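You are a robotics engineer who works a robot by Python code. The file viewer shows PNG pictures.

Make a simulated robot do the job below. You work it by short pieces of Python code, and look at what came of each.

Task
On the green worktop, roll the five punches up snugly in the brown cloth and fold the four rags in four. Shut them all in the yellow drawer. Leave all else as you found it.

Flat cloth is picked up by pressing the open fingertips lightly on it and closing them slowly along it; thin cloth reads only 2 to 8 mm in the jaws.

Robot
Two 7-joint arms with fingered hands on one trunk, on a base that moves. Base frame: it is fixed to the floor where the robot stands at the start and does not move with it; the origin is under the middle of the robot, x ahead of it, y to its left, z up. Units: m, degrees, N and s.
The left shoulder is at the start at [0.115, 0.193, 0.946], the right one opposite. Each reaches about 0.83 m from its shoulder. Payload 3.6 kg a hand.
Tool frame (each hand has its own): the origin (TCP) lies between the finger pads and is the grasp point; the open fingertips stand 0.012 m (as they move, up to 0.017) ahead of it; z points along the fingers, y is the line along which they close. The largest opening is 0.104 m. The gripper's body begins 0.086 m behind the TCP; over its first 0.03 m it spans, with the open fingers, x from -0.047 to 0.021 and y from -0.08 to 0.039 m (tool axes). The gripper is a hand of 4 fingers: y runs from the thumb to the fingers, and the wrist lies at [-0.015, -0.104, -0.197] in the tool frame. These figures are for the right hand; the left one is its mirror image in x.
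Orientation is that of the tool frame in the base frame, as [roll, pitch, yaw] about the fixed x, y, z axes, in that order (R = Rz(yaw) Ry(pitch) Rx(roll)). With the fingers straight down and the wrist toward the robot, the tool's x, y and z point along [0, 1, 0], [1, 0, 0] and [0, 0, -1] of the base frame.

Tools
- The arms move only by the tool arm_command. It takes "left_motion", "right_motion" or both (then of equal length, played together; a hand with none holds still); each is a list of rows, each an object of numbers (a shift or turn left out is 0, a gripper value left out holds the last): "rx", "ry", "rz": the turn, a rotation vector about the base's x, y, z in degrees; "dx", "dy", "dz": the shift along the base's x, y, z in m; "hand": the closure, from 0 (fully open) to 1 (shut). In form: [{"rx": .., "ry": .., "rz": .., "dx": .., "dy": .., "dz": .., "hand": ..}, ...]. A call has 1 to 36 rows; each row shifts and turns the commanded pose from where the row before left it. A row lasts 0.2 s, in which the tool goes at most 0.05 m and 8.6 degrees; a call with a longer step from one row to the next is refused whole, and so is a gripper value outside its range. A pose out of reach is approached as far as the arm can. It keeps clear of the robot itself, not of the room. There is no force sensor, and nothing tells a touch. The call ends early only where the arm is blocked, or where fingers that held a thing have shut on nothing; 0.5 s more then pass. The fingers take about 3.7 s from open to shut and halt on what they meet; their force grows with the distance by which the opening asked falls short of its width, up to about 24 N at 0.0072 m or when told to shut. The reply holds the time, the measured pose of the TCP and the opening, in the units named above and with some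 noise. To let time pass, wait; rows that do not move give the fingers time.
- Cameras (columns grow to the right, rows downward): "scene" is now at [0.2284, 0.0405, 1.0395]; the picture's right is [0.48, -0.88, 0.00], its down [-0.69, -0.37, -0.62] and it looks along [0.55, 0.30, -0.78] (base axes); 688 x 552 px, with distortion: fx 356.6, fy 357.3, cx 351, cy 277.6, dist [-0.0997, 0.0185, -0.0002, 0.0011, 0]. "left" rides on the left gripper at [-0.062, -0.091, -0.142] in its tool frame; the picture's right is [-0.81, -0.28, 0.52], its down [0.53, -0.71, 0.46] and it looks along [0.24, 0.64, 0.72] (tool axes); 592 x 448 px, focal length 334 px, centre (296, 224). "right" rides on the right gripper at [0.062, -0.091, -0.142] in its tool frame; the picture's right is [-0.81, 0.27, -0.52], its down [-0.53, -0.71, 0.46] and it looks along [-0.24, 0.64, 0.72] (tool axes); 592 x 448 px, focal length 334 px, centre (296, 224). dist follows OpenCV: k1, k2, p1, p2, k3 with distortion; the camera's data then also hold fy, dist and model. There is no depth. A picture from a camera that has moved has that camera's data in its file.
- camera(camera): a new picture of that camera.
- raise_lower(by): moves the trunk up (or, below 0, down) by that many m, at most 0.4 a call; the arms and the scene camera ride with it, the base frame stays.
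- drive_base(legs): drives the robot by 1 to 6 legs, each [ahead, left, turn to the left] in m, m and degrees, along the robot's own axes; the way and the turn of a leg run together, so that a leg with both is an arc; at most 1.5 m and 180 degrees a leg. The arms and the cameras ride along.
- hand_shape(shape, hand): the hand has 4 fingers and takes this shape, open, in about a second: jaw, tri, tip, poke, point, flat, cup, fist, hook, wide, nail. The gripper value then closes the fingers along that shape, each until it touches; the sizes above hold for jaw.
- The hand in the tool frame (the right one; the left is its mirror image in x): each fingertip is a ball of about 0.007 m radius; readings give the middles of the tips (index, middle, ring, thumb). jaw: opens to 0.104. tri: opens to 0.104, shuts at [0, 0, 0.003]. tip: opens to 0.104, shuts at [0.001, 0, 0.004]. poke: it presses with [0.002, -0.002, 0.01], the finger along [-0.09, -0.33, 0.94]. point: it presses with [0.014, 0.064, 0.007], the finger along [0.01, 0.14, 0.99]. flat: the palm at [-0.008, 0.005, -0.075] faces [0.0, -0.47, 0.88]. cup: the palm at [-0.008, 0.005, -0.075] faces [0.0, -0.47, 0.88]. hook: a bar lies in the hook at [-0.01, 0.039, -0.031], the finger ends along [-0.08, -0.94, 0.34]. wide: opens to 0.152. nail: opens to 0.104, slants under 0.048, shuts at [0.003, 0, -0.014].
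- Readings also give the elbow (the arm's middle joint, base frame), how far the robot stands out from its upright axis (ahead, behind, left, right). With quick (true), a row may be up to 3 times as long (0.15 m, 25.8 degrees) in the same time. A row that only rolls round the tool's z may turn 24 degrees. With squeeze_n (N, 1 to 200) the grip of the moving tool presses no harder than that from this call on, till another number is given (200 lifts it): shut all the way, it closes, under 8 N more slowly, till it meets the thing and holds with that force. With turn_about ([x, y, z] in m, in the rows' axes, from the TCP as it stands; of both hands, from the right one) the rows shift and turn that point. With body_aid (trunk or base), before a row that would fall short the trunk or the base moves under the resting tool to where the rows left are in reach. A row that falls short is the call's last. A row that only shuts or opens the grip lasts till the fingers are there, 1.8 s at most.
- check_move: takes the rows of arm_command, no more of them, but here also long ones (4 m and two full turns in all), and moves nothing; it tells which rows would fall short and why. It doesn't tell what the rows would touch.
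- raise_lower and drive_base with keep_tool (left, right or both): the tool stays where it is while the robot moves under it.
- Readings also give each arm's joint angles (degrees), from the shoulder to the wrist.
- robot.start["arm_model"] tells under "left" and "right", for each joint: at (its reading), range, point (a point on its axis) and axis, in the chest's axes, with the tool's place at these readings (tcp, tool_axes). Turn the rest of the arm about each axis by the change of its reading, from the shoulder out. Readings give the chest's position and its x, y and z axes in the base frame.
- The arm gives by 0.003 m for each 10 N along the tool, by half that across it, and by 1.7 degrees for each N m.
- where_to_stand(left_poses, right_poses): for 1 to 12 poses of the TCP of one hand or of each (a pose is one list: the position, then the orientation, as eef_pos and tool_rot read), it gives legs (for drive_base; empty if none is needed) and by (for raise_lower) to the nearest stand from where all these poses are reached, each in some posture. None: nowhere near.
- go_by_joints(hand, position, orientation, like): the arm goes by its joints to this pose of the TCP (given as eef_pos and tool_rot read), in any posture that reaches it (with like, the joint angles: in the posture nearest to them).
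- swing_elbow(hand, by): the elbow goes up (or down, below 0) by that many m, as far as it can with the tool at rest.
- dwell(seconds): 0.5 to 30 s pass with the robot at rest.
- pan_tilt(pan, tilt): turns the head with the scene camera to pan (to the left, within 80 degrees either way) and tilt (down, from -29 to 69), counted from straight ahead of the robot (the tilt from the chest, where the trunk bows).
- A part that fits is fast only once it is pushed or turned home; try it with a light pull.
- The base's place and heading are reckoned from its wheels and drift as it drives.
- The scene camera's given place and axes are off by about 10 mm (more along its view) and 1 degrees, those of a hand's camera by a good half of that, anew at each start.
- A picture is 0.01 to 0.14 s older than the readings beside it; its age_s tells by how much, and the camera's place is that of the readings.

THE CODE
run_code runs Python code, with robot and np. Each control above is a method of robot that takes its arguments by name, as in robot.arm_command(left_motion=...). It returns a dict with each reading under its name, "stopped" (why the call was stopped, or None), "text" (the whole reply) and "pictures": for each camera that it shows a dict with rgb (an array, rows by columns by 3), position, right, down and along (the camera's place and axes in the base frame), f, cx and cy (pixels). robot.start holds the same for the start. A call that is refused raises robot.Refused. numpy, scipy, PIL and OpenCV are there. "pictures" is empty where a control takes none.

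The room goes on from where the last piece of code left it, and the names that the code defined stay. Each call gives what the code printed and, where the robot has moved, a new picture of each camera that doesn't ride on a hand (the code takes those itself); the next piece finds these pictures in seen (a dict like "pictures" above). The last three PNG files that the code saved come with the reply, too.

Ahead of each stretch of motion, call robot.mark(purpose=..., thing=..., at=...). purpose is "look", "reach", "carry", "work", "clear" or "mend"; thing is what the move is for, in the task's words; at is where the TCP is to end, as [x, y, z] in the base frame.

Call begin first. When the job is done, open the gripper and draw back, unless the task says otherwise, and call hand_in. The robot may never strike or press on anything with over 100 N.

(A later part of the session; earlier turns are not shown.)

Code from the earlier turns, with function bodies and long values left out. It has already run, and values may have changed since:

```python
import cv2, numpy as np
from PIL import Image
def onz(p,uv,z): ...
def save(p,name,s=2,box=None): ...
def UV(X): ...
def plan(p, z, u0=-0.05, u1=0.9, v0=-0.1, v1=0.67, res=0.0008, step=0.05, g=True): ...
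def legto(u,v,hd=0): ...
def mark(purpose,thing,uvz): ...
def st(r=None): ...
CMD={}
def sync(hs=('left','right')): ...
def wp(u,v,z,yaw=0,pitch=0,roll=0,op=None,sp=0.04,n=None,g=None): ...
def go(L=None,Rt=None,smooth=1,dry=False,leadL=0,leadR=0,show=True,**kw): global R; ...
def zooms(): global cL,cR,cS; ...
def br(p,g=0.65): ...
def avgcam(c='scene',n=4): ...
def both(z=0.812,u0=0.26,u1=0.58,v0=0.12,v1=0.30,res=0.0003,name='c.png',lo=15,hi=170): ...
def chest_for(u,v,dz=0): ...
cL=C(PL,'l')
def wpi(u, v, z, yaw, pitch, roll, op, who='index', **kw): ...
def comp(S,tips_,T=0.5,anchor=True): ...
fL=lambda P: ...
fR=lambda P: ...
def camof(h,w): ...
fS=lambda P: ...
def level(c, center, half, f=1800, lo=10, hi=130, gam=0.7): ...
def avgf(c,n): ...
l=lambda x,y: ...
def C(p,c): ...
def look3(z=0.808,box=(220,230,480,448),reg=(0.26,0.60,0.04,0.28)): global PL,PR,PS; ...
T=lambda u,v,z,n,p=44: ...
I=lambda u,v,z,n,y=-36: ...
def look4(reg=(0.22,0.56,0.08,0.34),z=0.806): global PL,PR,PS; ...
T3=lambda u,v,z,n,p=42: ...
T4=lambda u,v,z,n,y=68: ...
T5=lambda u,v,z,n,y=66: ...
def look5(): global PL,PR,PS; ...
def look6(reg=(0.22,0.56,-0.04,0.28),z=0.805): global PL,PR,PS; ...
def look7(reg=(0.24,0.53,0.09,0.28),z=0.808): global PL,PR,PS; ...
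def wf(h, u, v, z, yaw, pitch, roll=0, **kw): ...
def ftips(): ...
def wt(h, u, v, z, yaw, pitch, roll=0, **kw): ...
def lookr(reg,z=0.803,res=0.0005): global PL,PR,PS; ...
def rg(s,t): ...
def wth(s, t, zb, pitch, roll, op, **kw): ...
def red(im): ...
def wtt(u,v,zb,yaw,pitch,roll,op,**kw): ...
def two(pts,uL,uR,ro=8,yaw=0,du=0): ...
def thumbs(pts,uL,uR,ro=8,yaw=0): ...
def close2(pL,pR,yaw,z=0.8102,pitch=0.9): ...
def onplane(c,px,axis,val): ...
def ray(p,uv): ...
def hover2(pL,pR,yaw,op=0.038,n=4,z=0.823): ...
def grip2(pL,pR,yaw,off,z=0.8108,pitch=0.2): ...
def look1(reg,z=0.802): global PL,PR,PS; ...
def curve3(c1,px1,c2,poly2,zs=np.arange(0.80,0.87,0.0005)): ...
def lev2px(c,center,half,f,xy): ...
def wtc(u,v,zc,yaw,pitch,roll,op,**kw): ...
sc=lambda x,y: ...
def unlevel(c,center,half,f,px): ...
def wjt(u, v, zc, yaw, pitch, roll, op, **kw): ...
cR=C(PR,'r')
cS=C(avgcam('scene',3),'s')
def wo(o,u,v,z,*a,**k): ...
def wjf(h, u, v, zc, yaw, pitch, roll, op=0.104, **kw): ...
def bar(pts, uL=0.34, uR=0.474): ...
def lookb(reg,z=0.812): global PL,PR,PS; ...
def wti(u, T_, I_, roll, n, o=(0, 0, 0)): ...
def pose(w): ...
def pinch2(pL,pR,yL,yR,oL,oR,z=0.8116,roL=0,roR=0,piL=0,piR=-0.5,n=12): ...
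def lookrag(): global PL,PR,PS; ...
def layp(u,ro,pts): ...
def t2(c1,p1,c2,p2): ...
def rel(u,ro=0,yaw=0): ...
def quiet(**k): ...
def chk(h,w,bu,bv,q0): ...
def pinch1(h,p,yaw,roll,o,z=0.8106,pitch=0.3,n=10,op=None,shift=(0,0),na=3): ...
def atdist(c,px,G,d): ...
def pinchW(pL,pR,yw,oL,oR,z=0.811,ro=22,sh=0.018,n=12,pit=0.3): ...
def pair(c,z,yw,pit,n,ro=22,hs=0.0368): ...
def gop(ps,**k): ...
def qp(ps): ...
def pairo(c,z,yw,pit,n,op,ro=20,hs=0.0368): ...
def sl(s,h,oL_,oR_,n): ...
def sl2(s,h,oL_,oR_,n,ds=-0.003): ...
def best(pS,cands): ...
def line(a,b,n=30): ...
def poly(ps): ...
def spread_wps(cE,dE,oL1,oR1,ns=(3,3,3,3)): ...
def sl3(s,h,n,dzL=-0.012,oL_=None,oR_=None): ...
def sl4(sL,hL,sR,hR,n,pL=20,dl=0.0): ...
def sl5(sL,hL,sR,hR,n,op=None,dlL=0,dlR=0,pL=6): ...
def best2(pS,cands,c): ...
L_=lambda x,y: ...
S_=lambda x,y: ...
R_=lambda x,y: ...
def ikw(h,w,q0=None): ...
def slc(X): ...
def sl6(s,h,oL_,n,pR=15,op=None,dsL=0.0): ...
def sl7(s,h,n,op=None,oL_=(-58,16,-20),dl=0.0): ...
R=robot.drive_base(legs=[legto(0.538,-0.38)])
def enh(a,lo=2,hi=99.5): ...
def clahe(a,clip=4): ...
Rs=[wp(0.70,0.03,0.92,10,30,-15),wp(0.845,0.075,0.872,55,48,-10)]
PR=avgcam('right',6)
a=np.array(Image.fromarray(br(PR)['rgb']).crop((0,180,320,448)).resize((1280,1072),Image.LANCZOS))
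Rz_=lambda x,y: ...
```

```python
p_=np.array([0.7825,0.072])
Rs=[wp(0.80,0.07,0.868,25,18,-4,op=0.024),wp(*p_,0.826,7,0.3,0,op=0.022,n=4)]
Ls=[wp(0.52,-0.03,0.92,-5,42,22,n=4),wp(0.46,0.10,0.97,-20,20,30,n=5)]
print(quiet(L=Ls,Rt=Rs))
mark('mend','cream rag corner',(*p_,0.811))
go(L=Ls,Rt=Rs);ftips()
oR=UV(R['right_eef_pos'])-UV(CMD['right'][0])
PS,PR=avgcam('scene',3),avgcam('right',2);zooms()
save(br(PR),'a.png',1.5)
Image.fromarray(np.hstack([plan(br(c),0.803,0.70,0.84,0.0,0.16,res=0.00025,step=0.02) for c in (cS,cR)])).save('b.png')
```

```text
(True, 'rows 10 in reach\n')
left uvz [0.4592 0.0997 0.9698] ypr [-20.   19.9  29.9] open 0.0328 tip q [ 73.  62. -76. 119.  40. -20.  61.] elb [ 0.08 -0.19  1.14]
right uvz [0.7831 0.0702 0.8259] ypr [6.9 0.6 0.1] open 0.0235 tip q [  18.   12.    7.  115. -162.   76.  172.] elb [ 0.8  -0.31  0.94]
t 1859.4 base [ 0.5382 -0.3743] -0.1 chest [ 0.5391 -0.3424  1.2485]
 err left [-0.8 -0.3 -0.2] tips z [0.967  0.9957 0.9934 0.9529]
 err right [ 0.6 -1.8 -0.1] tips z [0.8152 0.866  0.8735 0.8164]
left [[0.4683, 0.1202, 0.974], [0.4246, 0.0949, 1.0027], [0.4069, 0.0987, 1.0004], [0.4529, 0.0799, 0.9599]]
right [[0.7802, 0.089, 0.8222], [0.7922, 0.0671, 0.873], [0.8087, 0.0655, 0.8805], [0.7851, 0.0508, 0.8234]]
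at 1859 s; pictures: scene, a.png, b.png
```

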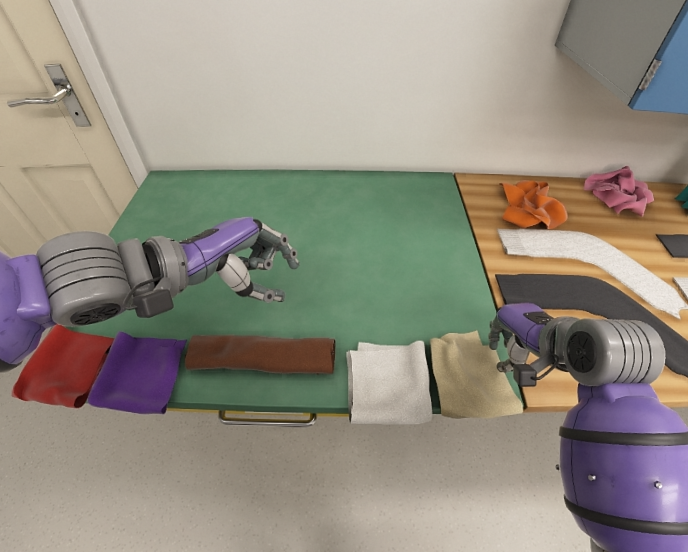

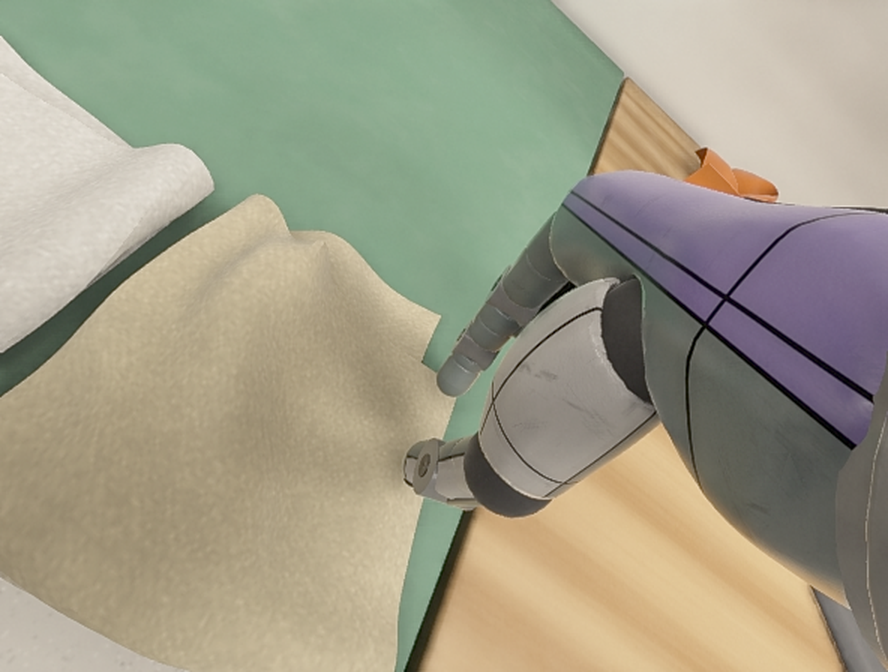

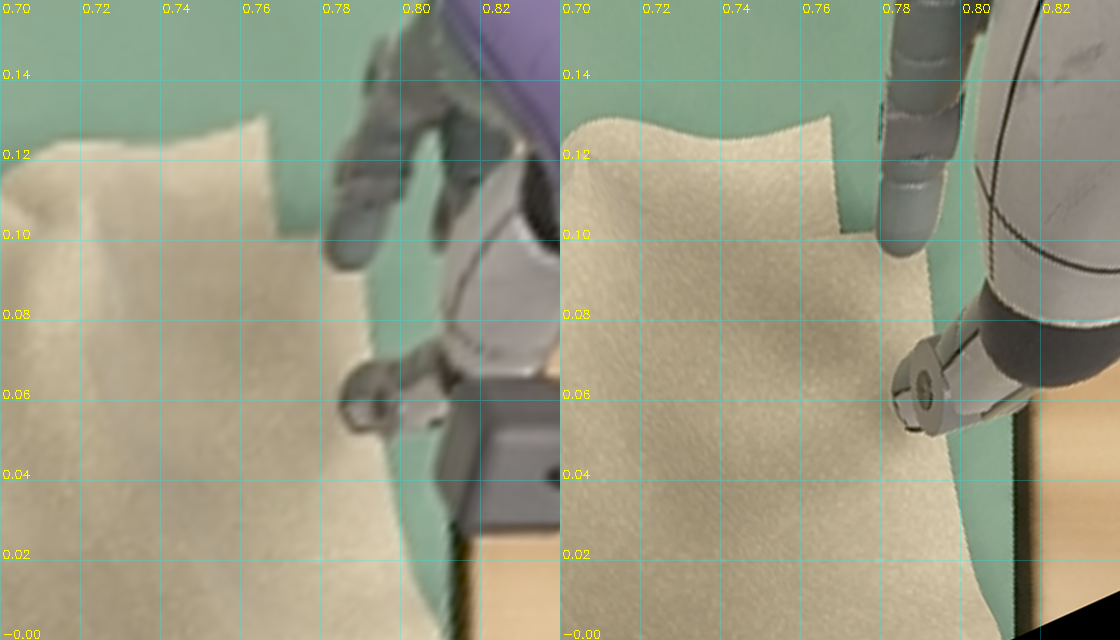

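```python
mark('mend','cream rag corner',(0.7825,0.072,0.93))
go(Rt=[wp(0.775,0.072,0.94,0,12,-5,n=3)],show=False)
w=wp(0.7825,0.072,0.92,7,5,0);P6=pose(w)
R=robot.go_by_joints(hand='right',position=P6[:3],orientation=P6[3:],like=[30,30,-15,115,25,-75,5]);sync(['right']);st()
print(quiet(Rt=[wp(*p_,0.826,7,0.3,0,op=0.022,n=4)]))
```

```text
left uvz [0.4596 0.0997 0.9701] ypr [-20.   19.9  30. ] open 0.0328 tip q [ 73.  62. -76. 119.  40. -20.  61.] elb [ 0.08 -0.19  1.14]
right uvz [0.7825 0.0716 0.9201] ypr [ 7.1  5.1 -0.1] open 0.0235 tip q [ 21.  35.  -2. 128.  28. -79.  16.] elb [ 0.91 -0.29  0.98]
t 1865.4 base [ 0.5383 -0.3742] -0.1 chest [ 0.5391 -0.3425  1.249 ]
(True, 'rows 4 in reach\n')
at 1865 s; pictures: scene
```

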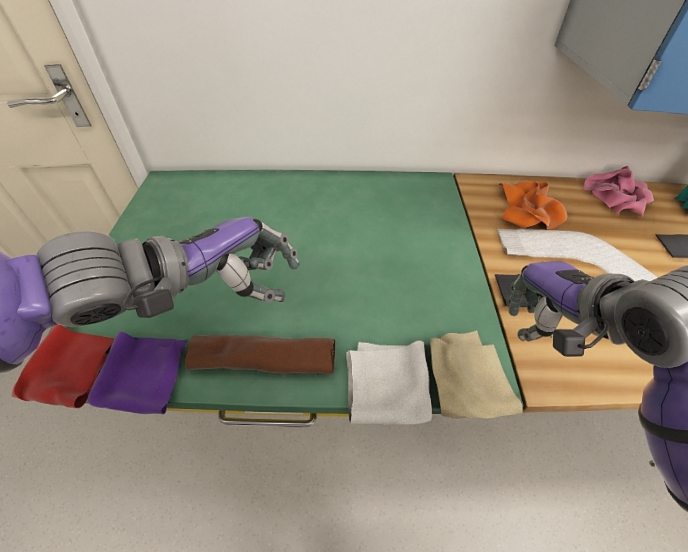

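```python
p_=np.array([0.7835,0.0715])
mark('reach','cream rag corner',(*p_,0.811))
go(Rt=[wp(*p_,0.826,7,0.3,0,op=0.022,n=4)],squeeze_n=7);oR=UV(R['right_eef_pos'])-UV(CMD['right'][0])
pinch1('right',p_,7,0,oR,na=1)
a=UV(CMD['right'][0])
go(Rt=[wp(a[0]-0.002,a[1]-0.003,0.826,7,3,0,n=2),wp(a[0]-0.012,a[1]-0.012,0.855,9,8,0,n=3)],squeeze_n=7)
PS,PL,PR=avgcam('scene',3),avgcam('left',2),avgcam('right',2);zooms()
save(br(PR),'a.png',1.5);save(br(PL),'b.png',1.5);save(br(PS),'c.png',6,(410,290,560,430))
```

```text
left uvz [0.4597 0.0998 0.9701] ypr [-20.   19.9  30. ] open 0.0328 tip q [ 73.  62. -76. 119.  40. -20.  61.] elb [ 0.08 -0.19  1.14]
right uvz [0.7834 0.0715 0.8259] ypr [ 7.2  0.1 -0. ] open 0.0235 tip q [ 18.  32.  -8. 115.  24. -69.  13.] elb [ 0.89 -0.3   0.97]
t 1866.6 base [ 0.5383 -0.3742] -0.1 chest [ 0.5391 -0.3423  1.249 ]
 err right [-0.1 -0.  -0.1] tips z [0.8148 0.866  0.8735 0.8166]
left [[0.4685, 0.1197, 0.9745], [0.4247, 0.0944, 1.0032], [0.4071, 0.0983, 1.0008], [0.4531, 0.0795, 0.9604]]
right [[0.7812, 0.089, 0.8093], [0.7926, 0.0688, 0.8604], [0.8091, 0.0673, 0.8679], [0.7857, 0.0521, 0.8109]]
left uvz [0.4596 0.0995 0.9701] ypr [-20.   19.9  30. ] open 0.0328 tip q [ 73.  62. -76. 119.  40. -20.  61.] elb [ 0.08 -0.19  1.14]
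right uvz [0.7838 0.0719 0.8125] ypr [ 7.2  0.2 -0. ] open 0.0128 tip q [ 18.  31.  -8. 112.  24. -66.  12.] elb [ 0.89 -0.31  0.97]
t 1870.4 base [ 0.5383 -0.3742] -0.1 chest [ 0.539  -0.3426  1.2489]
 err right [0.2 0.4 1.3] tips z [0.8032 0.8651 0.8716 0.8044]
left [[0.4686, 0.12, 0.9743], [0.4249, 0.0947, 1.003], [0.4072, 0.0985, 1.0006], [0.4532, 0.0797, 0.9602]]
right [[0.7807, 0.0799, 0.8102], [0.7916, 0.0693, 0.8721], [0.8089, 0.0706, 0.8786], [0.7849, 0.0633, 0.8114]]
left uvz [0.4596 0.0998 0.9702] ypr [-20.   19.9  30. ] open 0.0328 tip q [ 73.  62. -76. 119.  40. -20.  61.] elb [ 0.08 -0.19  1.14]
right uvz [0.7719 0.0597 0.8553] ypr [8.8 7.6 0. ] open 0.0081 tip q [ 12.  32.  -5. 123.  22. -64.  14.] elb [ 0.9  -0.33  0.98]
t 1871.8 base [ 0.5383 -0.3742] -0.1 chest [ 0.5391 -0.3424  1.249 ]
 err right [0.3 0.2 0.3] tips z [0.8471 0.9069 0.9133 0.8449]
at 1877 s; pictures: scene, a.png, b.png, c.png
```

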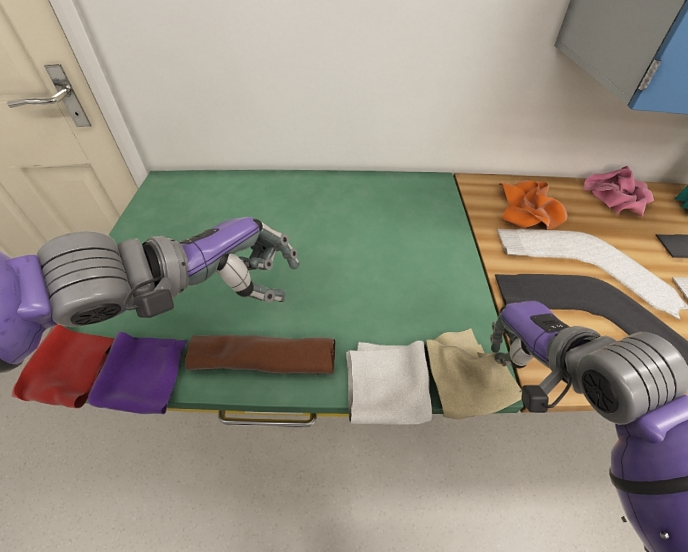

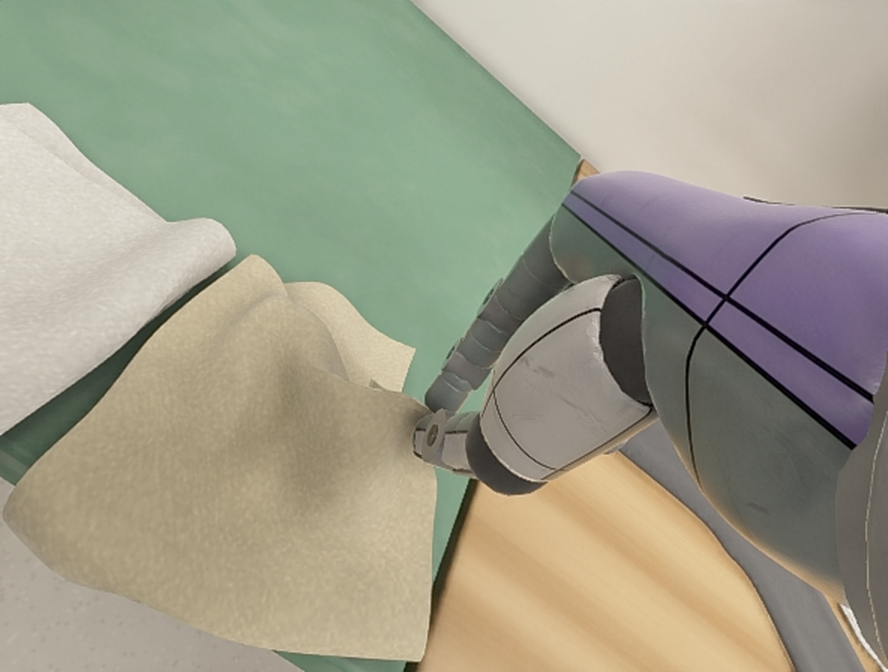

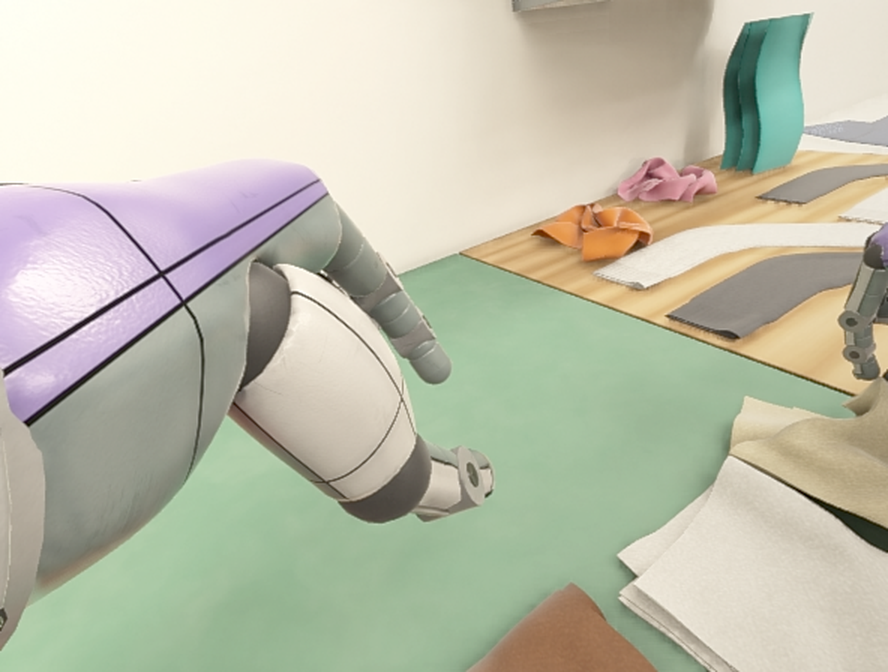

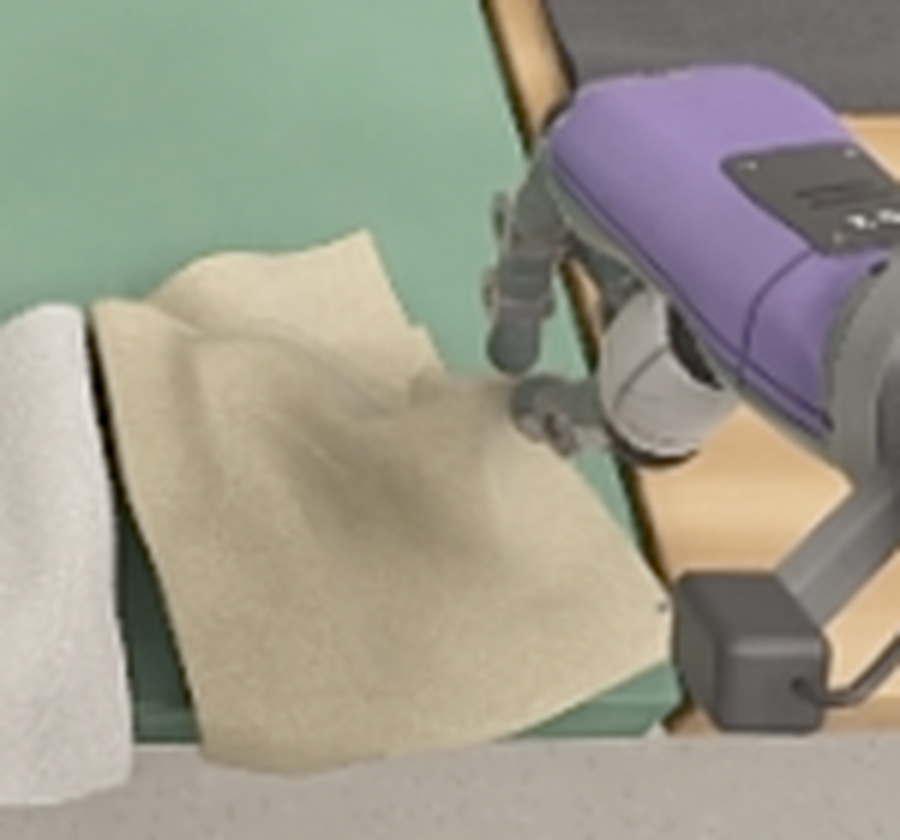

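```python
Rs=[wp(0.765,0.10,0.92,14,14,0,n=3),wp(0.755,0.15,1.04,26,26,0,n=4),wp(0.735,0.16,1.165,38,38,0,n=4)]
print(quiet(Rt=Rs))
mark('mend','cream rag',(0.60,0.28,1.16))
go(Rt=Rs,squeeze_n=7)
PS=avgcam('scene',1);save(br(PS),'a.png',1.3)
```

```text
(True, 'rows 11 in reach\n')
left uvz [0.4596 0.0996 0.9699] ypr [-20.   19.9  30. ] open 0.0328 tip q [ 73.  62. -76. 119.  40. -20.  61.] elb [ 0.08 -0.19  1.14]
right uvz [0.7351 0.1597 1.1655] ypr [37.8 37.8 -0. ] open 0.0061 tip q [ 50.  43.   1. 118.  72. -63.  -8.] elb [ 0.94 -0.19  1.06]
t 1884.6 base [ 0.5383 -0.3742] -0.1 chest [ 0.5391 -0.3425  1.2491]
 err right [ 0.1 -0.3  0.5] tips z [1.1612 1.2036 1.2082 1.1515]
at 1886 s; pictures: scene, a.png
```

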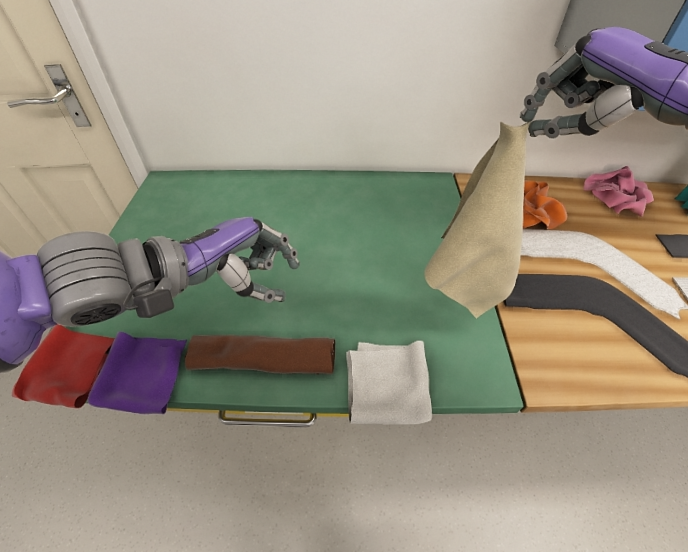

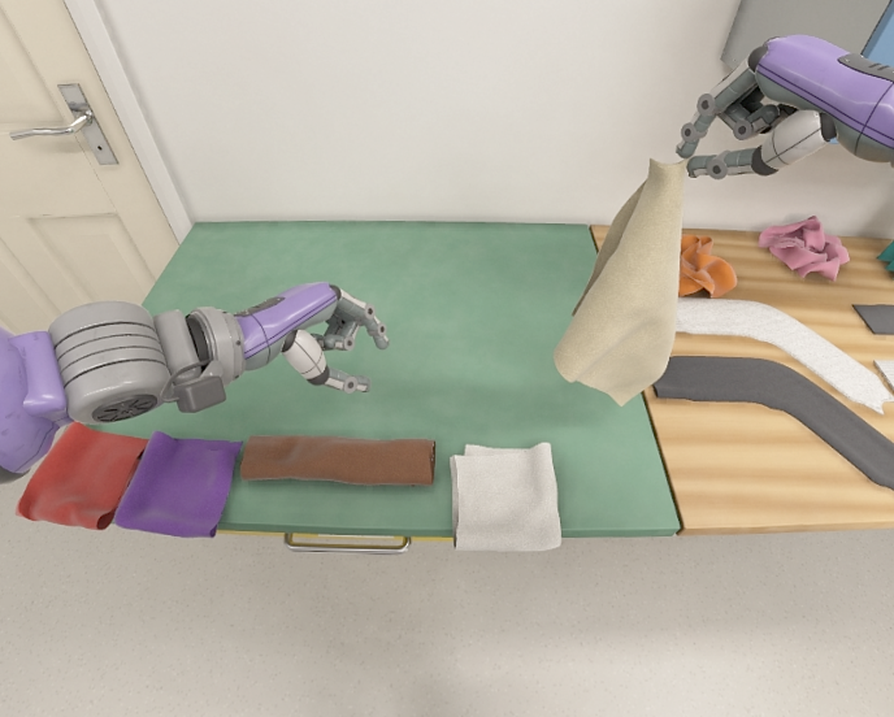

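```python
R=robot.drive_base(legs=[legto(0.538,-0.24)]);sync();st()
Rs=[wp(0.60,0.28,1.165,72,44,0,n=8)];Ls=[wp(0.42,0.30,1.01,-42,24,8,op=0.034,n=6)]
print(quiet(L=Ls,Rt=Rs))
go(L=Ls,Rt=Rs,squeeze_n=7)
PS,PL=avgcam('scene',3),avgcam('left',2)
PS,PL,PR=avgcam('scene',3),avgcam('left',2),avgcam('right',2);zooms()
save(br(PS),'a.png',3,(250,100,520,380));save(br(PL),'b.png',2);save(br(PR),'c.png',1.5)
```

```text
left uvz [0.4569 0.2346 0.9703] ypr [-19.7  19.9  29.9] open 0.0328 tip q [ 73.  62. -76. 119.  40. -20.  61.] elb [ 0.08 -0.05  1.14]
right uvz [0.732  0.2958 1.1655] ypr [38.  37.9 -0. ] open 0.0061 tip q [ 49.  43.   1. 118.  72. -63.  -8.] elb [ 0.94 -0.05  1.06]
t 1892.0 base [ 0.5397 -0.2404] 0.5 chest [ 0.5384 -0.2073  1.2491]
(True, 'rows 8 in reach\n')
left uvz [0.4202 0.3013 1.0096] ypr [-41.7  24.    8.2] open 0.0345 tip q [ 109.   59. -106.  106.   92.  -12.   -0.] elb [ 0.09 -0.01  1.23]
right uvz [0.6003 0.2809 1.1649] ypr [72.1 44.   0.1] open 0.0061 tip q [ 61.  29. -12. 102.  96. -69. -36.] elb [0.87 0.02 1.05]
t 1895.3 base [ 0.5396 -0.2402] 0.5 chest [ 0.5384 -0.2063  1.2485]
 err left [ 0.2  1.3 -0.4] tips z [1.0083 1.0424 1.046  0.9903]
 err right [ 0.3  0.9 -0.1] tips z [1.1613 1.1985 1.2026 1.151 ]
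at 1903 s; pictures: scene, a.png, b.png, c.png
```

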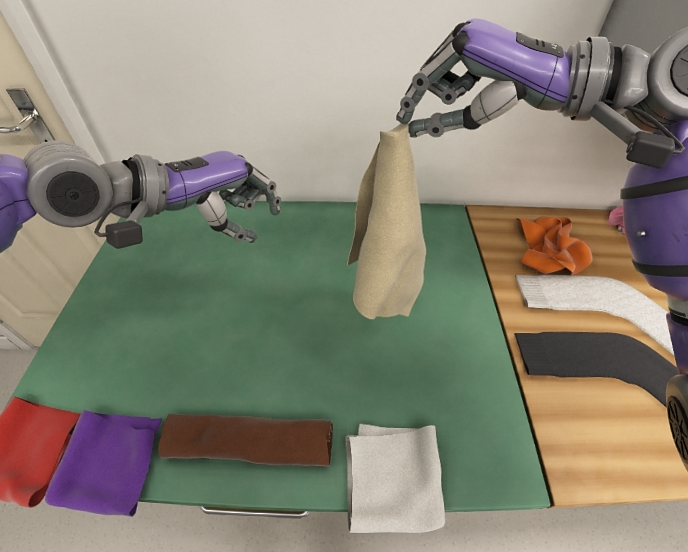

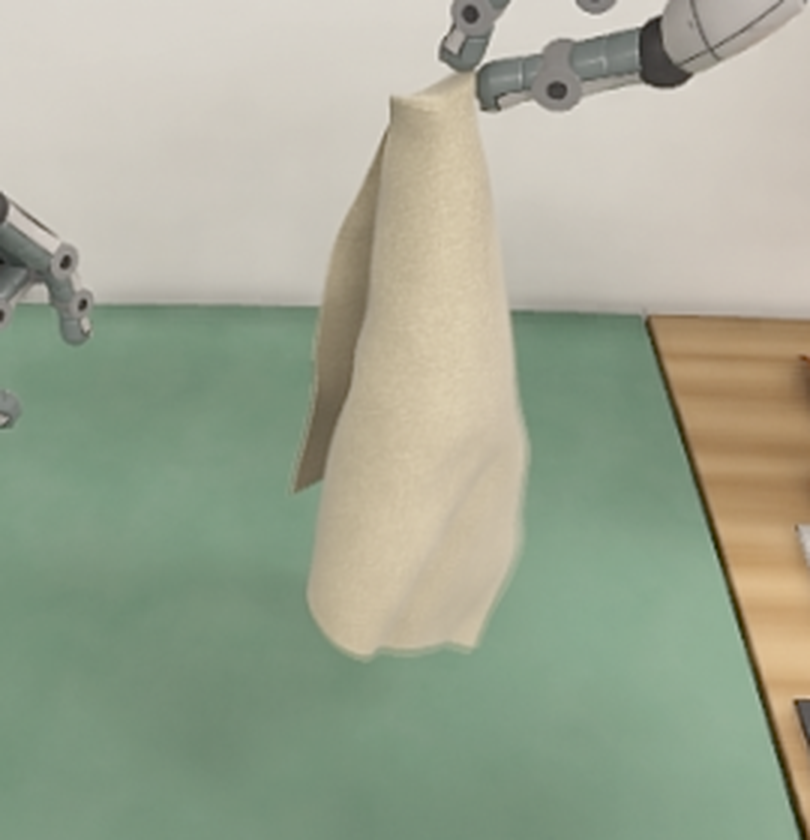

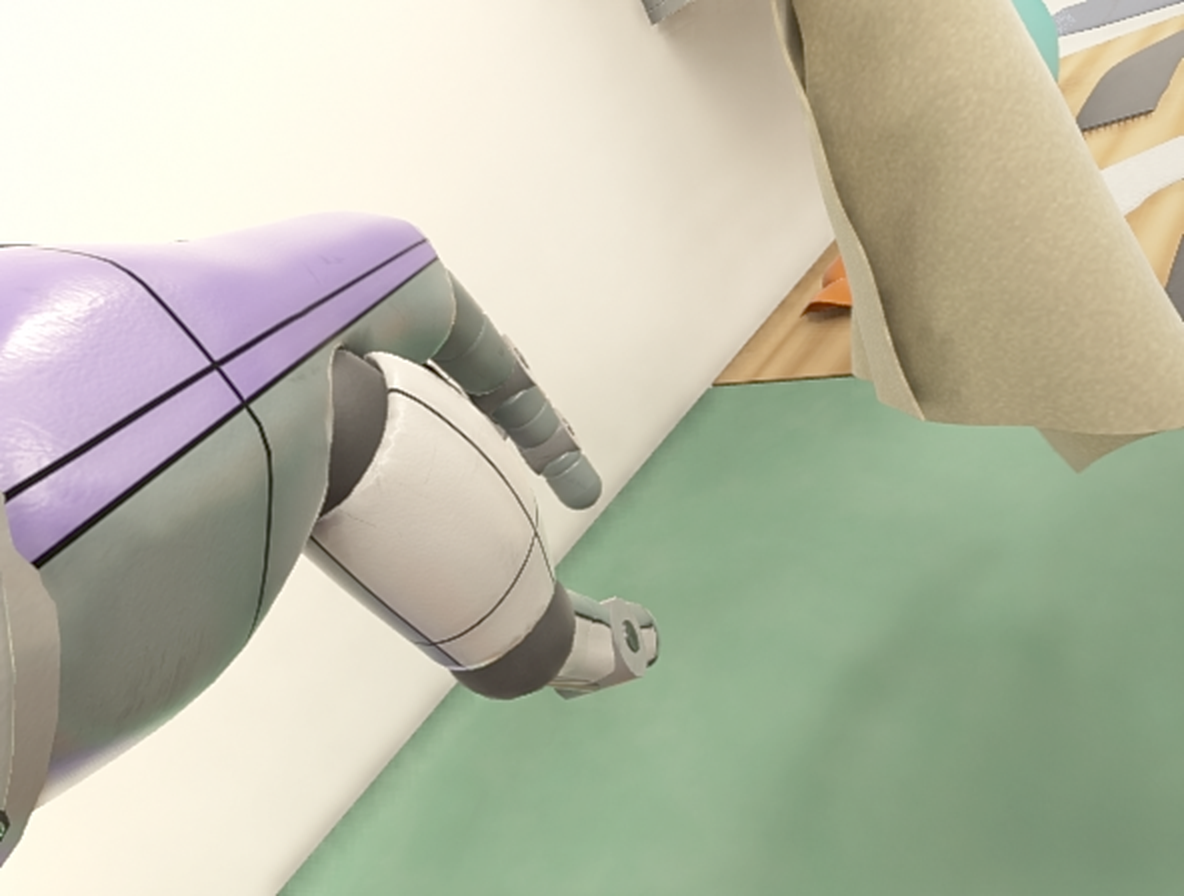

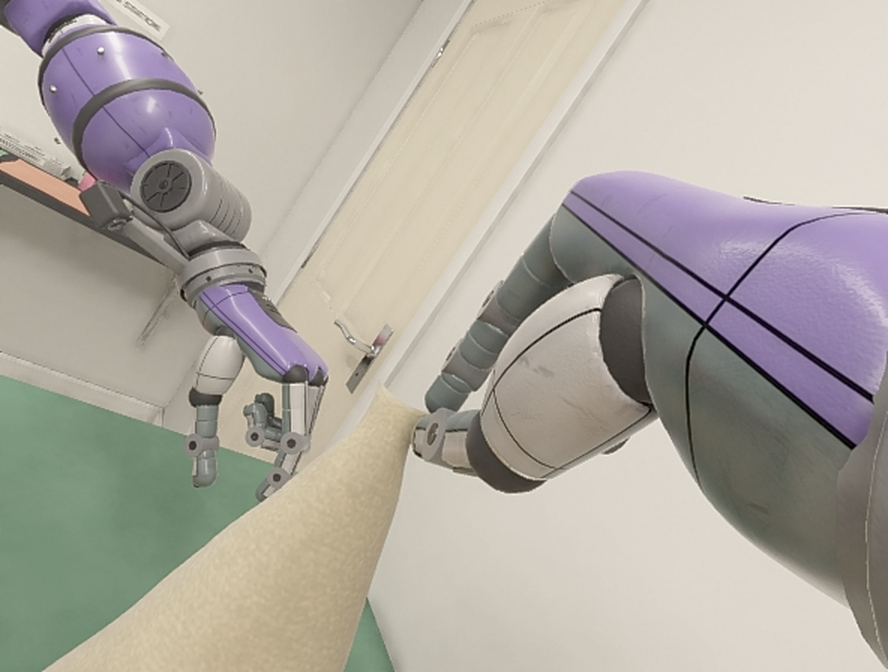

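```python
PS,PL=avgcam('scene',4),avgcam('left',3);zooms()
save(br(PS),'a.png',8,(335,190,435,325));save(br(PL),'b.png',5,(390,60,592,250))
```

```text
at 1905 s; pictures: a.png, b.png
```

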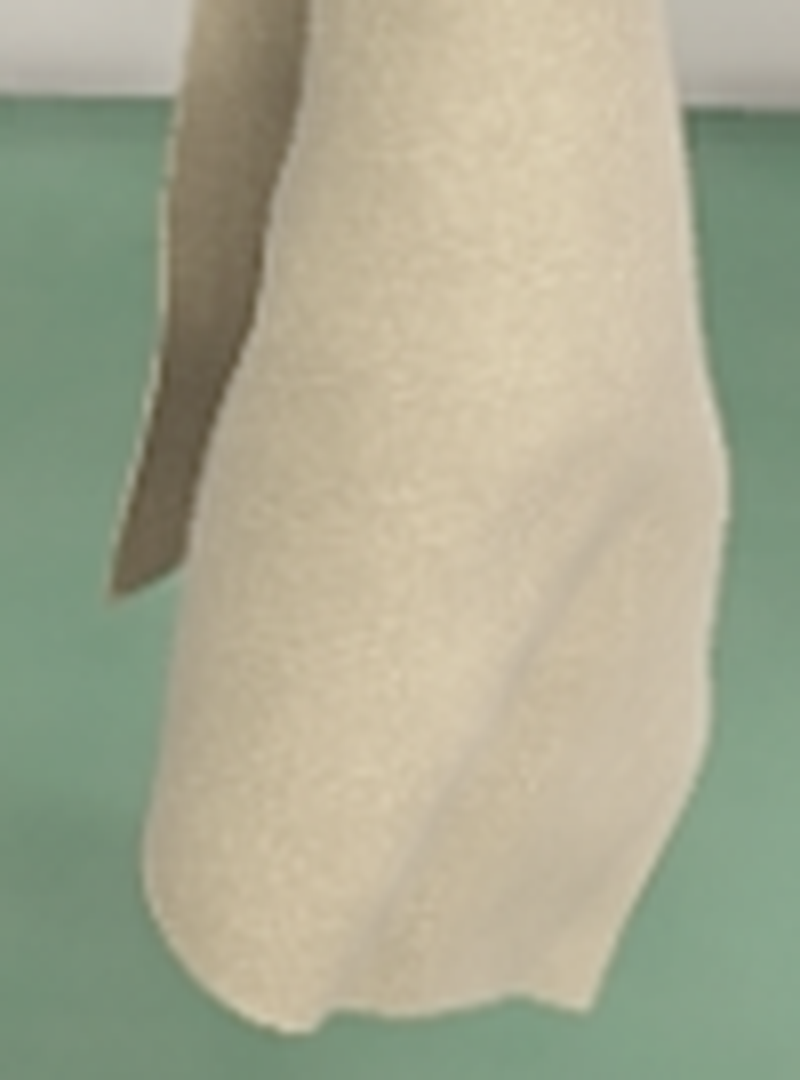

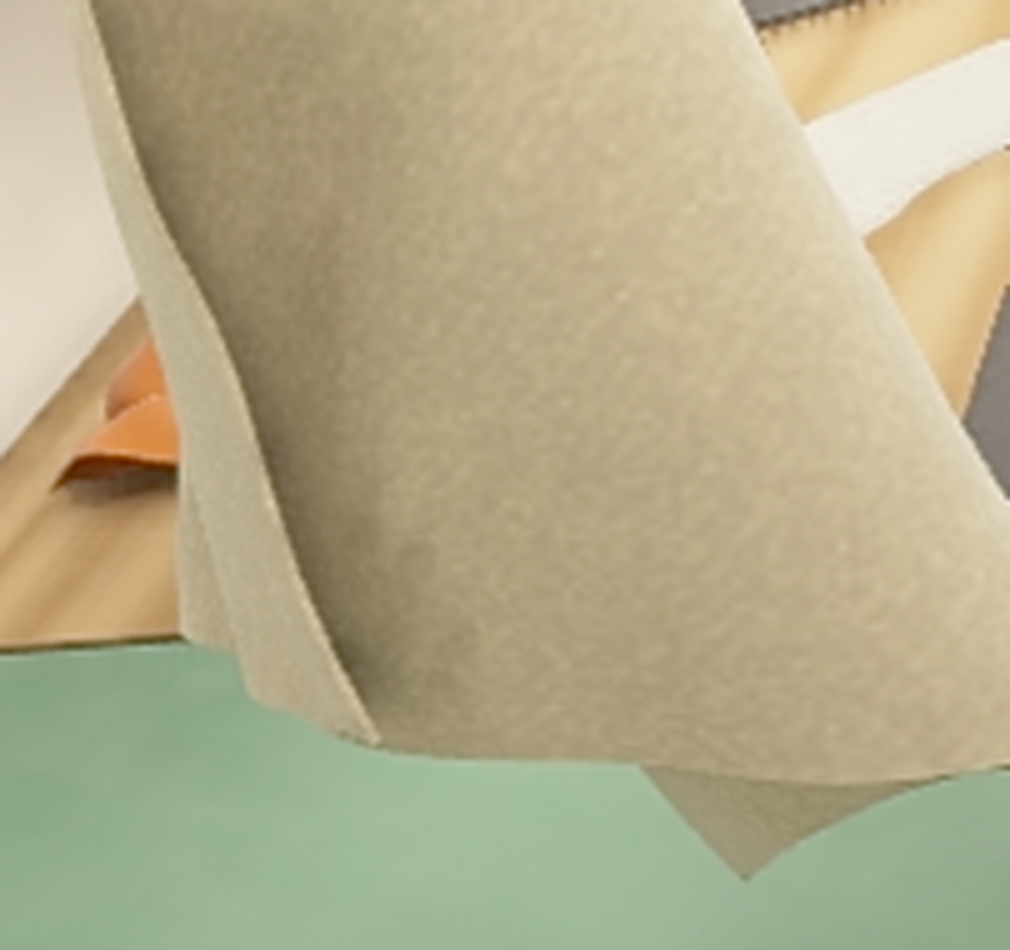

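```python
S_=lambda x,y:(335+x/8,190+y/8);L_=lambda x,y:(390+x/5,60+y/5)
X,e=t2(cS,S_(108,603),cL,L_(380,744));print('corner',X,e,np.linalg.norm(X-UV(R['right_eef_pos'])))
print('low',t2(cS,S_(592,1012),cL,L_(746,881)))
side=poly([L_(*p) for p in [(380,744),(335,660),(290,550),(255,420),(215,320),(150,190),(90,0)]])
bot=poly([L_(*p) for p in [(380,744),(340,732),(295,712),(252,695),(238,652),(185,637)]])
bot2=poly([L_(*p) for p in [(385,750),(480,758),(640,765),(780,781),(900,782),(1008,768)]])
for p in [(118,545),(135,470),(155,380),(162,250),(172,120)]: print('side',p,best2(S_(*p),side,cL))
for p in [(135,590),(160,580),(186,565)]: print('bot',p,best2(S_(*p),bot,cL))
for p in [(145,880),(170,950),(230,1010),(190,570),(170,700)]: print('near fold',p,best2(S_(*p),bot2,cL))
print(UV(np.array(cL['position'])))
```

```text
corner [0.538 0.268 0.961] 0.0 0.21358656411780172
low (array([0.637, 0.26 , 0.851]), 0.0009)
side (118, 545) (0.0001, array([0.54 , 0.271, 0.973]), array([457.9, 193.7]))
side (135, 470) (0.0002, array([0.542, 0.274, 0.988]), array([449.2, 173. ]))
side (155, 380) (0.0002, array([0.545, 0.274, 1.009]), array([441., 144.]))
side (162, 250) (0.0001, array([0.546, 0.277, 1.034]), array([425.4, 108.8]))
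side (172, 120) (0.0002, array([0.547, 0.278, 1.059]), array([411.3,  70.5]))
bot (135, 590) (0.0, array([0.543, 0.273, 0.959]), array([461.3, 207.4]))
bot (160, 580) (0.0, array([0.547, 0.278, 0.957]), array([457.7, 206.3]))
bot (186, 565) (0.0, array([0.552, 0.283, 0.955]), array([453.3, 204.3]))
near fold (145, 880) (0.0, array([0.546, 0.218, 0.949]), array([563.4, 216.3]))
near fold (170, 950) (0.0008, array([0.55 , 0.205, 0.947]), array([591.6, 213.6]))
near fold (230, 1010) (0.007, array([0.561, 0.205, 0.936]), array([591.6, 213.6]))
near fold (190, 570) (0.0091, array([0.552, 0.278, 0.953]), array([467., 210.]))
near fold (170, 700) (0.0001, array([0.549, 0.256, 0.95 ]), array([493.7, 211.9]))
[0.3495 0.1696 1.105 ]
at 1905 s; pictures: none, as the robot has not moved
```

```python
Rs=[wp(0.60,0.29,1.17,58,62,0,n=5)];Ls=[wp(0.45,0.27,1.0,-5,14,38,op=0.032,n=7)]
print(quiet(L=Ls,Rt=Rs))
mark('reach','cream rag corner',(0.54,0.29,0.98))
go(L=Ls,Rt=Rs,squeeze_n=7)
PS,PL=avgcam('scene',3),avgcam('left',2)
PS,PL,PR=avgcam('scene',3),avgcam('left',2),avgcam('right',2);zooms()
save(br(PS),'a.png',5,(290,110,460,330));save(br(PL),'b.png',2)
```

```text
(True, 'rows 7 in reach\n')
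left uvz [0.45   0.2704 0.9999] ypr [-5.  14.  38.3] open 0.0336 tip q [ 77.  61. -74. 118.  37. -27.  80.] elb [ 0.09 -0.04  1.15]
right uvz [0.6002 0.2907 1.1696] ypr [58.2 61.6 -0. ] open 0.0046 tip q [ 46.  22.  -4. 112.  90. -50. -39.] elb [ 0.85 -0.04  0.99]
t 1906.4 base [ 0.5396 -0.2402] 0.5 chest [ 0.5384 -0.2064  1.2485]
 err left [-0.   0.4 -0.1] tips z [0.9956 1.0226 1.0179 0.9855]
 err right [ 0.2  0.7 -0.4] tips z [1.1669 1.188  1.1903 1.1547]
at 1907 s; pictures: scene, a.png, b.png
```

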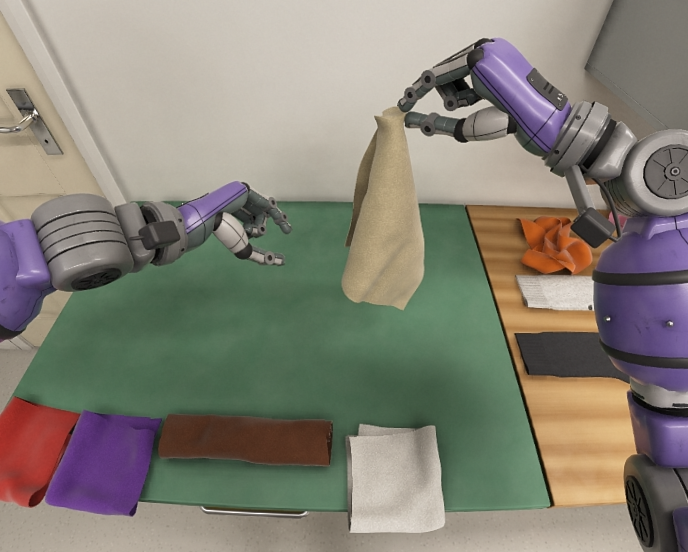

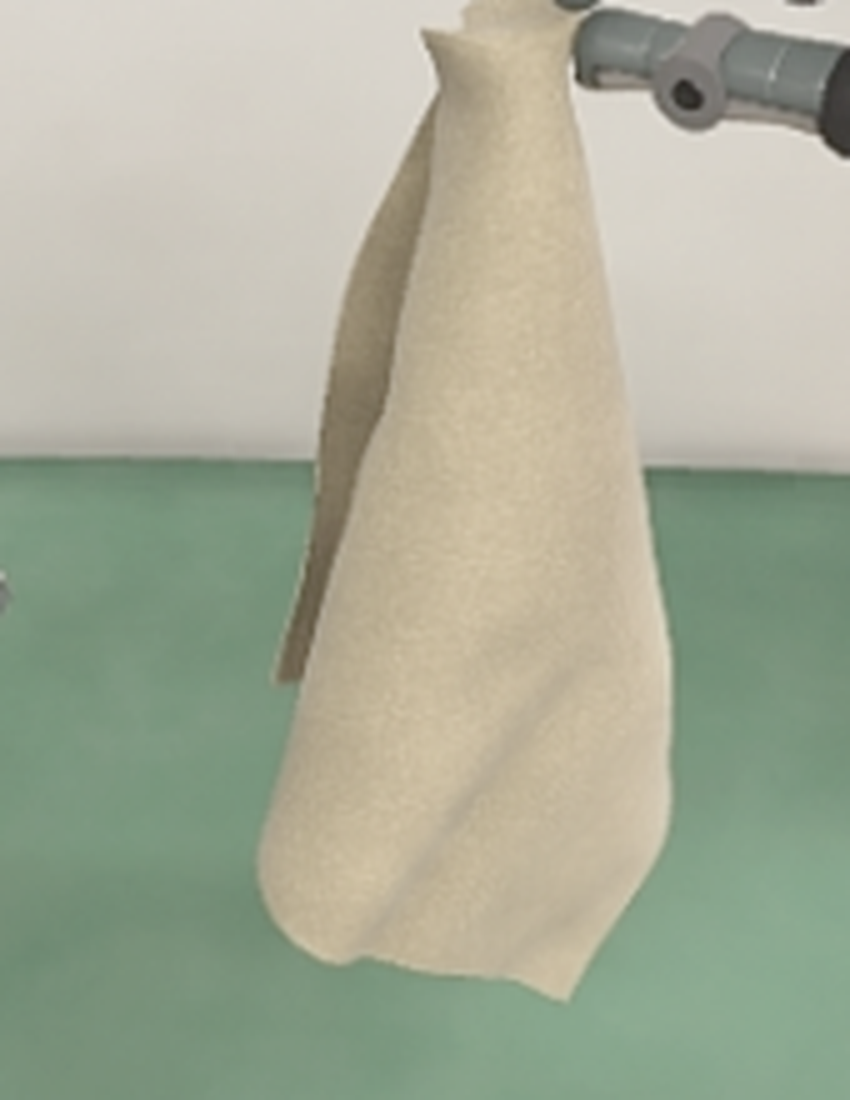

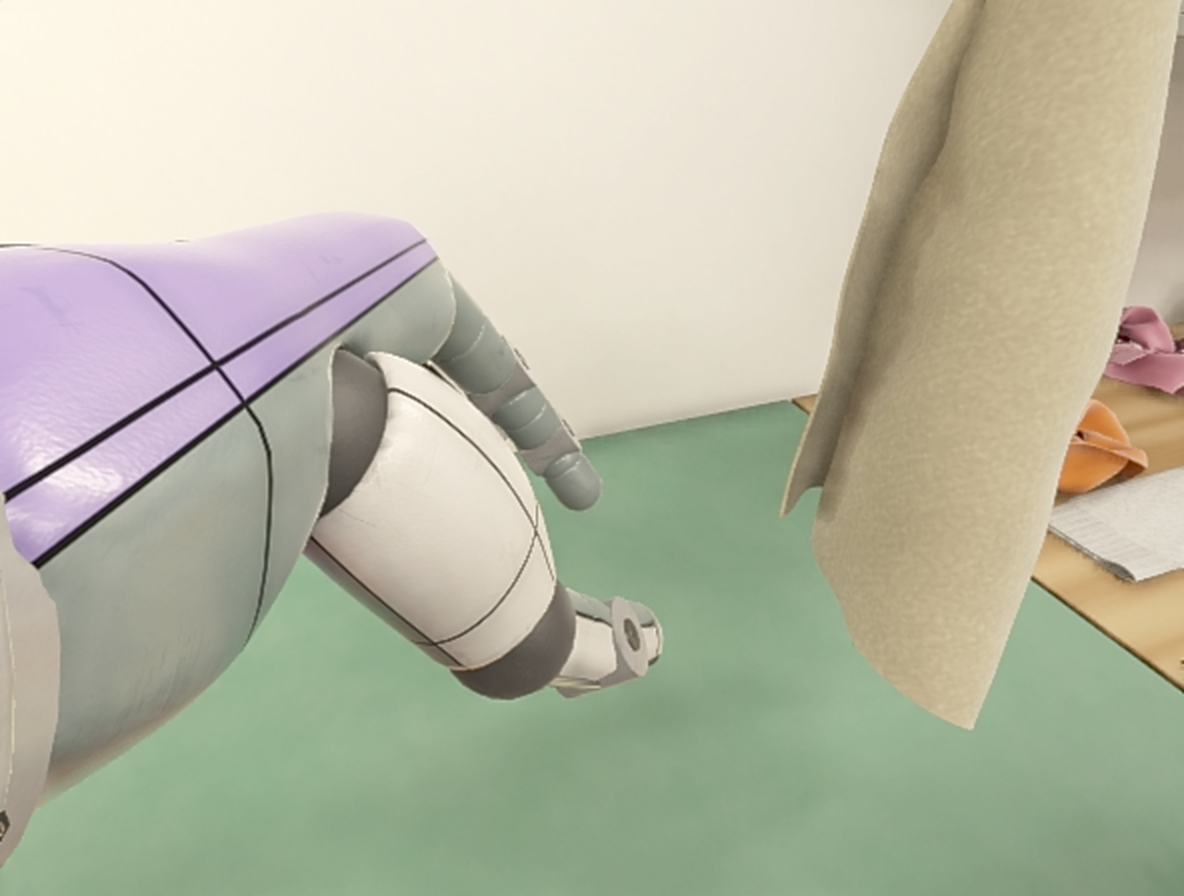

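```python
S_=lambda x,y:(290+x/5,110+y/5);L_=lambda x,y:(x/2,y/2)
X,e=t2(cS,S_(274,685),cL,L_(780,518));print('corner',X,e,np.linalg.norm(X-UV(R['right_eef_pos'])))
side=poly([L_(*p) for p in [(780,518),(792,470),(812,410),(830,335),(850,255),(885,135)]])
bot=poly([L_(*p) for p in [(780,518),(793,510),(805,490),(822,487)]])
near=poly([L_(*p) for p in [(822,490),(812,530),(818,565),(838,600),(855,645),(900,690),(972,729)]])
for p in [(285,640),(300,580),(313,510),(322,430)]: print('side',p,best2(S_(*p),side,cL))
for p in [(288,684),(300,681)]: print('bot',p,best2(S_(*p),bot,cL))
for p in [(300,690),(285,760),(268,820),(258,880),(280,935)]: print('near fold',p,best2(S_(*p),near,cL))
save(br(PL),'a.png',6,(360,160,480,330))
```

```text
corner [0.532 0.297 0.968] 0.0002 0.21290271431581803
side (285, 640) (0.0002, array([0.535, 0.3  , 0.983]), array([395.2, 238.3]))
side (300, 580) (0.0002, array([0.539, 0.302, 1.004]), array([403.9, 211.2]))
side (313, 510) (0.0003, array([0.542, 0.305, 1.026]), array([412.2, 179.1]))
side (322, 430) (0.0001, array([0.544, 0.306, 1.051]), array([421.9, 139.9]))
bot (288, 684) (0.0, array([0.536, 0.299, 0.966]), array([392.2, 257.6]))
bot (300, 681) (0.0, array([0.539, 0.3  , 0.967]), array([396.1, 255.3]))
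near fold (300, 690) (0.0, array([0.539, 0.288, 0.975]), array([408.2, 256. ]))
near fold (285, 760) (0.0001, array([0.536, 0.276, 0.96 ]), array([410.7, 285.5]))
near fold (268, 820) (0.0001, array([0.532, 0.257, 0.956]), array([423.1, 310.9]))
near fold (258, 880) (0.0001, array([0.53 , 0.236, 0.954]), array([443., 338.]))
near fold (280, 935) (0.0, array([0.536, 0.217, 0.955]), array([477.3, 359.8]))
at 1907 s; pictures: a.png
```

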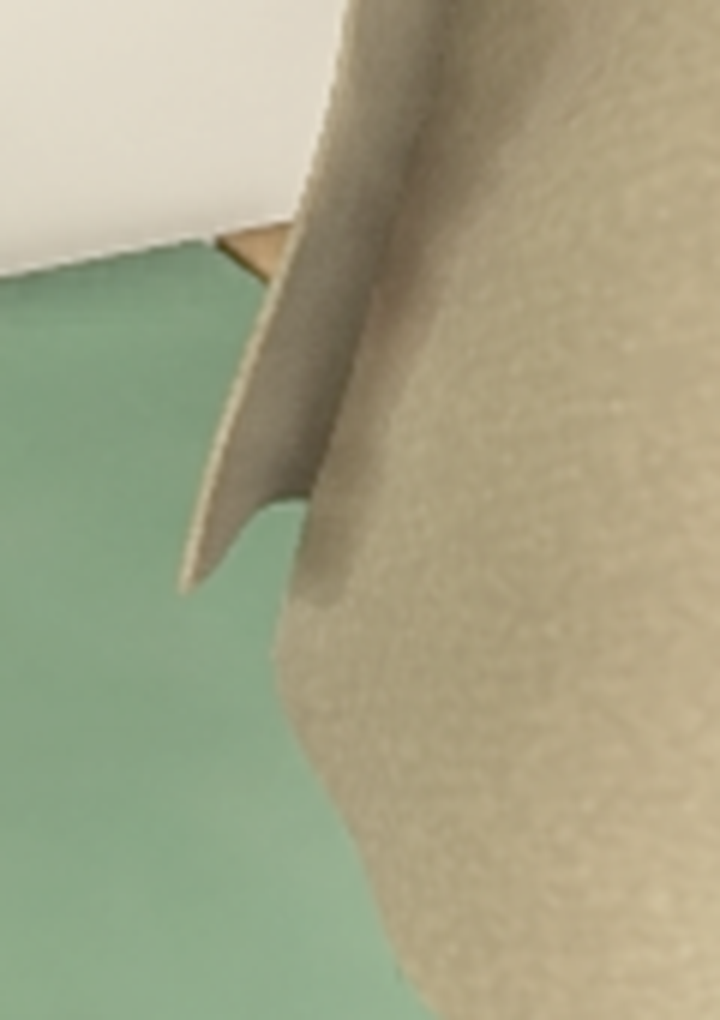

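```python
Ls=[wtc(0.512,0.276,0.988,8,8,45,0.028),wtc(0.531,0.285,0.983,8,8,45,0.028,n=2),wtc(0.553,0.2975,0.981,8,8,45,0.026,n=3)]
print(quiet(L=Ls))
go(L=Ls,squeeze_n=7);ftips()
PS,PL=avgcam('scene',2),avgcam('left',1)
PS,PL=avgcam('scene',3),avgcam('left',2);zooms()
save(br(PS),'a.png',6,(290,170,440,320));save(br(PL),'b.png',4,(220,140,440,360))
```

```text
(True, 'rows 7 in reach\n')
left uvz [0.5474 0.3171 0.9864] ypr [ 8.   7.9 45. ] open 0.0273 tip q [ 72.  38. -68. 108.  22. -45.  98.] elb [0.17 0.02 1.09]
right uvz [0.6002 0.2907 1.1696] ypr [58.2 61.6 -0. ] open 0.0046 tip q [ 46.  22.  -4. 112.  90. -50. -39.] elb [ 0.85 -0.04  0.99]
t 1909.1 base [ 0.5396 -0.2402] 0.5 chest [ 0.5383 -0.2066  1.2489]
 err left [-0.4  0.6  0.2] tips z [0.9801 1.0058 0.9999 0.9741]
left [[0.548, 0.3374, 0.9871], [0.5095, 0.3037, 1.0128], [0.4922, 0.299, 1.0069], [0.5523, 0.2976, 0.9811]]
right [[0.595, 0.2926, 1.1739], [0.6499, 0.2685, 1.195], [0.6643, 0.28, 1.1973], [0.601, 0.288, 1.1617]]
at 1910 s; pictures: scene, a.png, b.png
```

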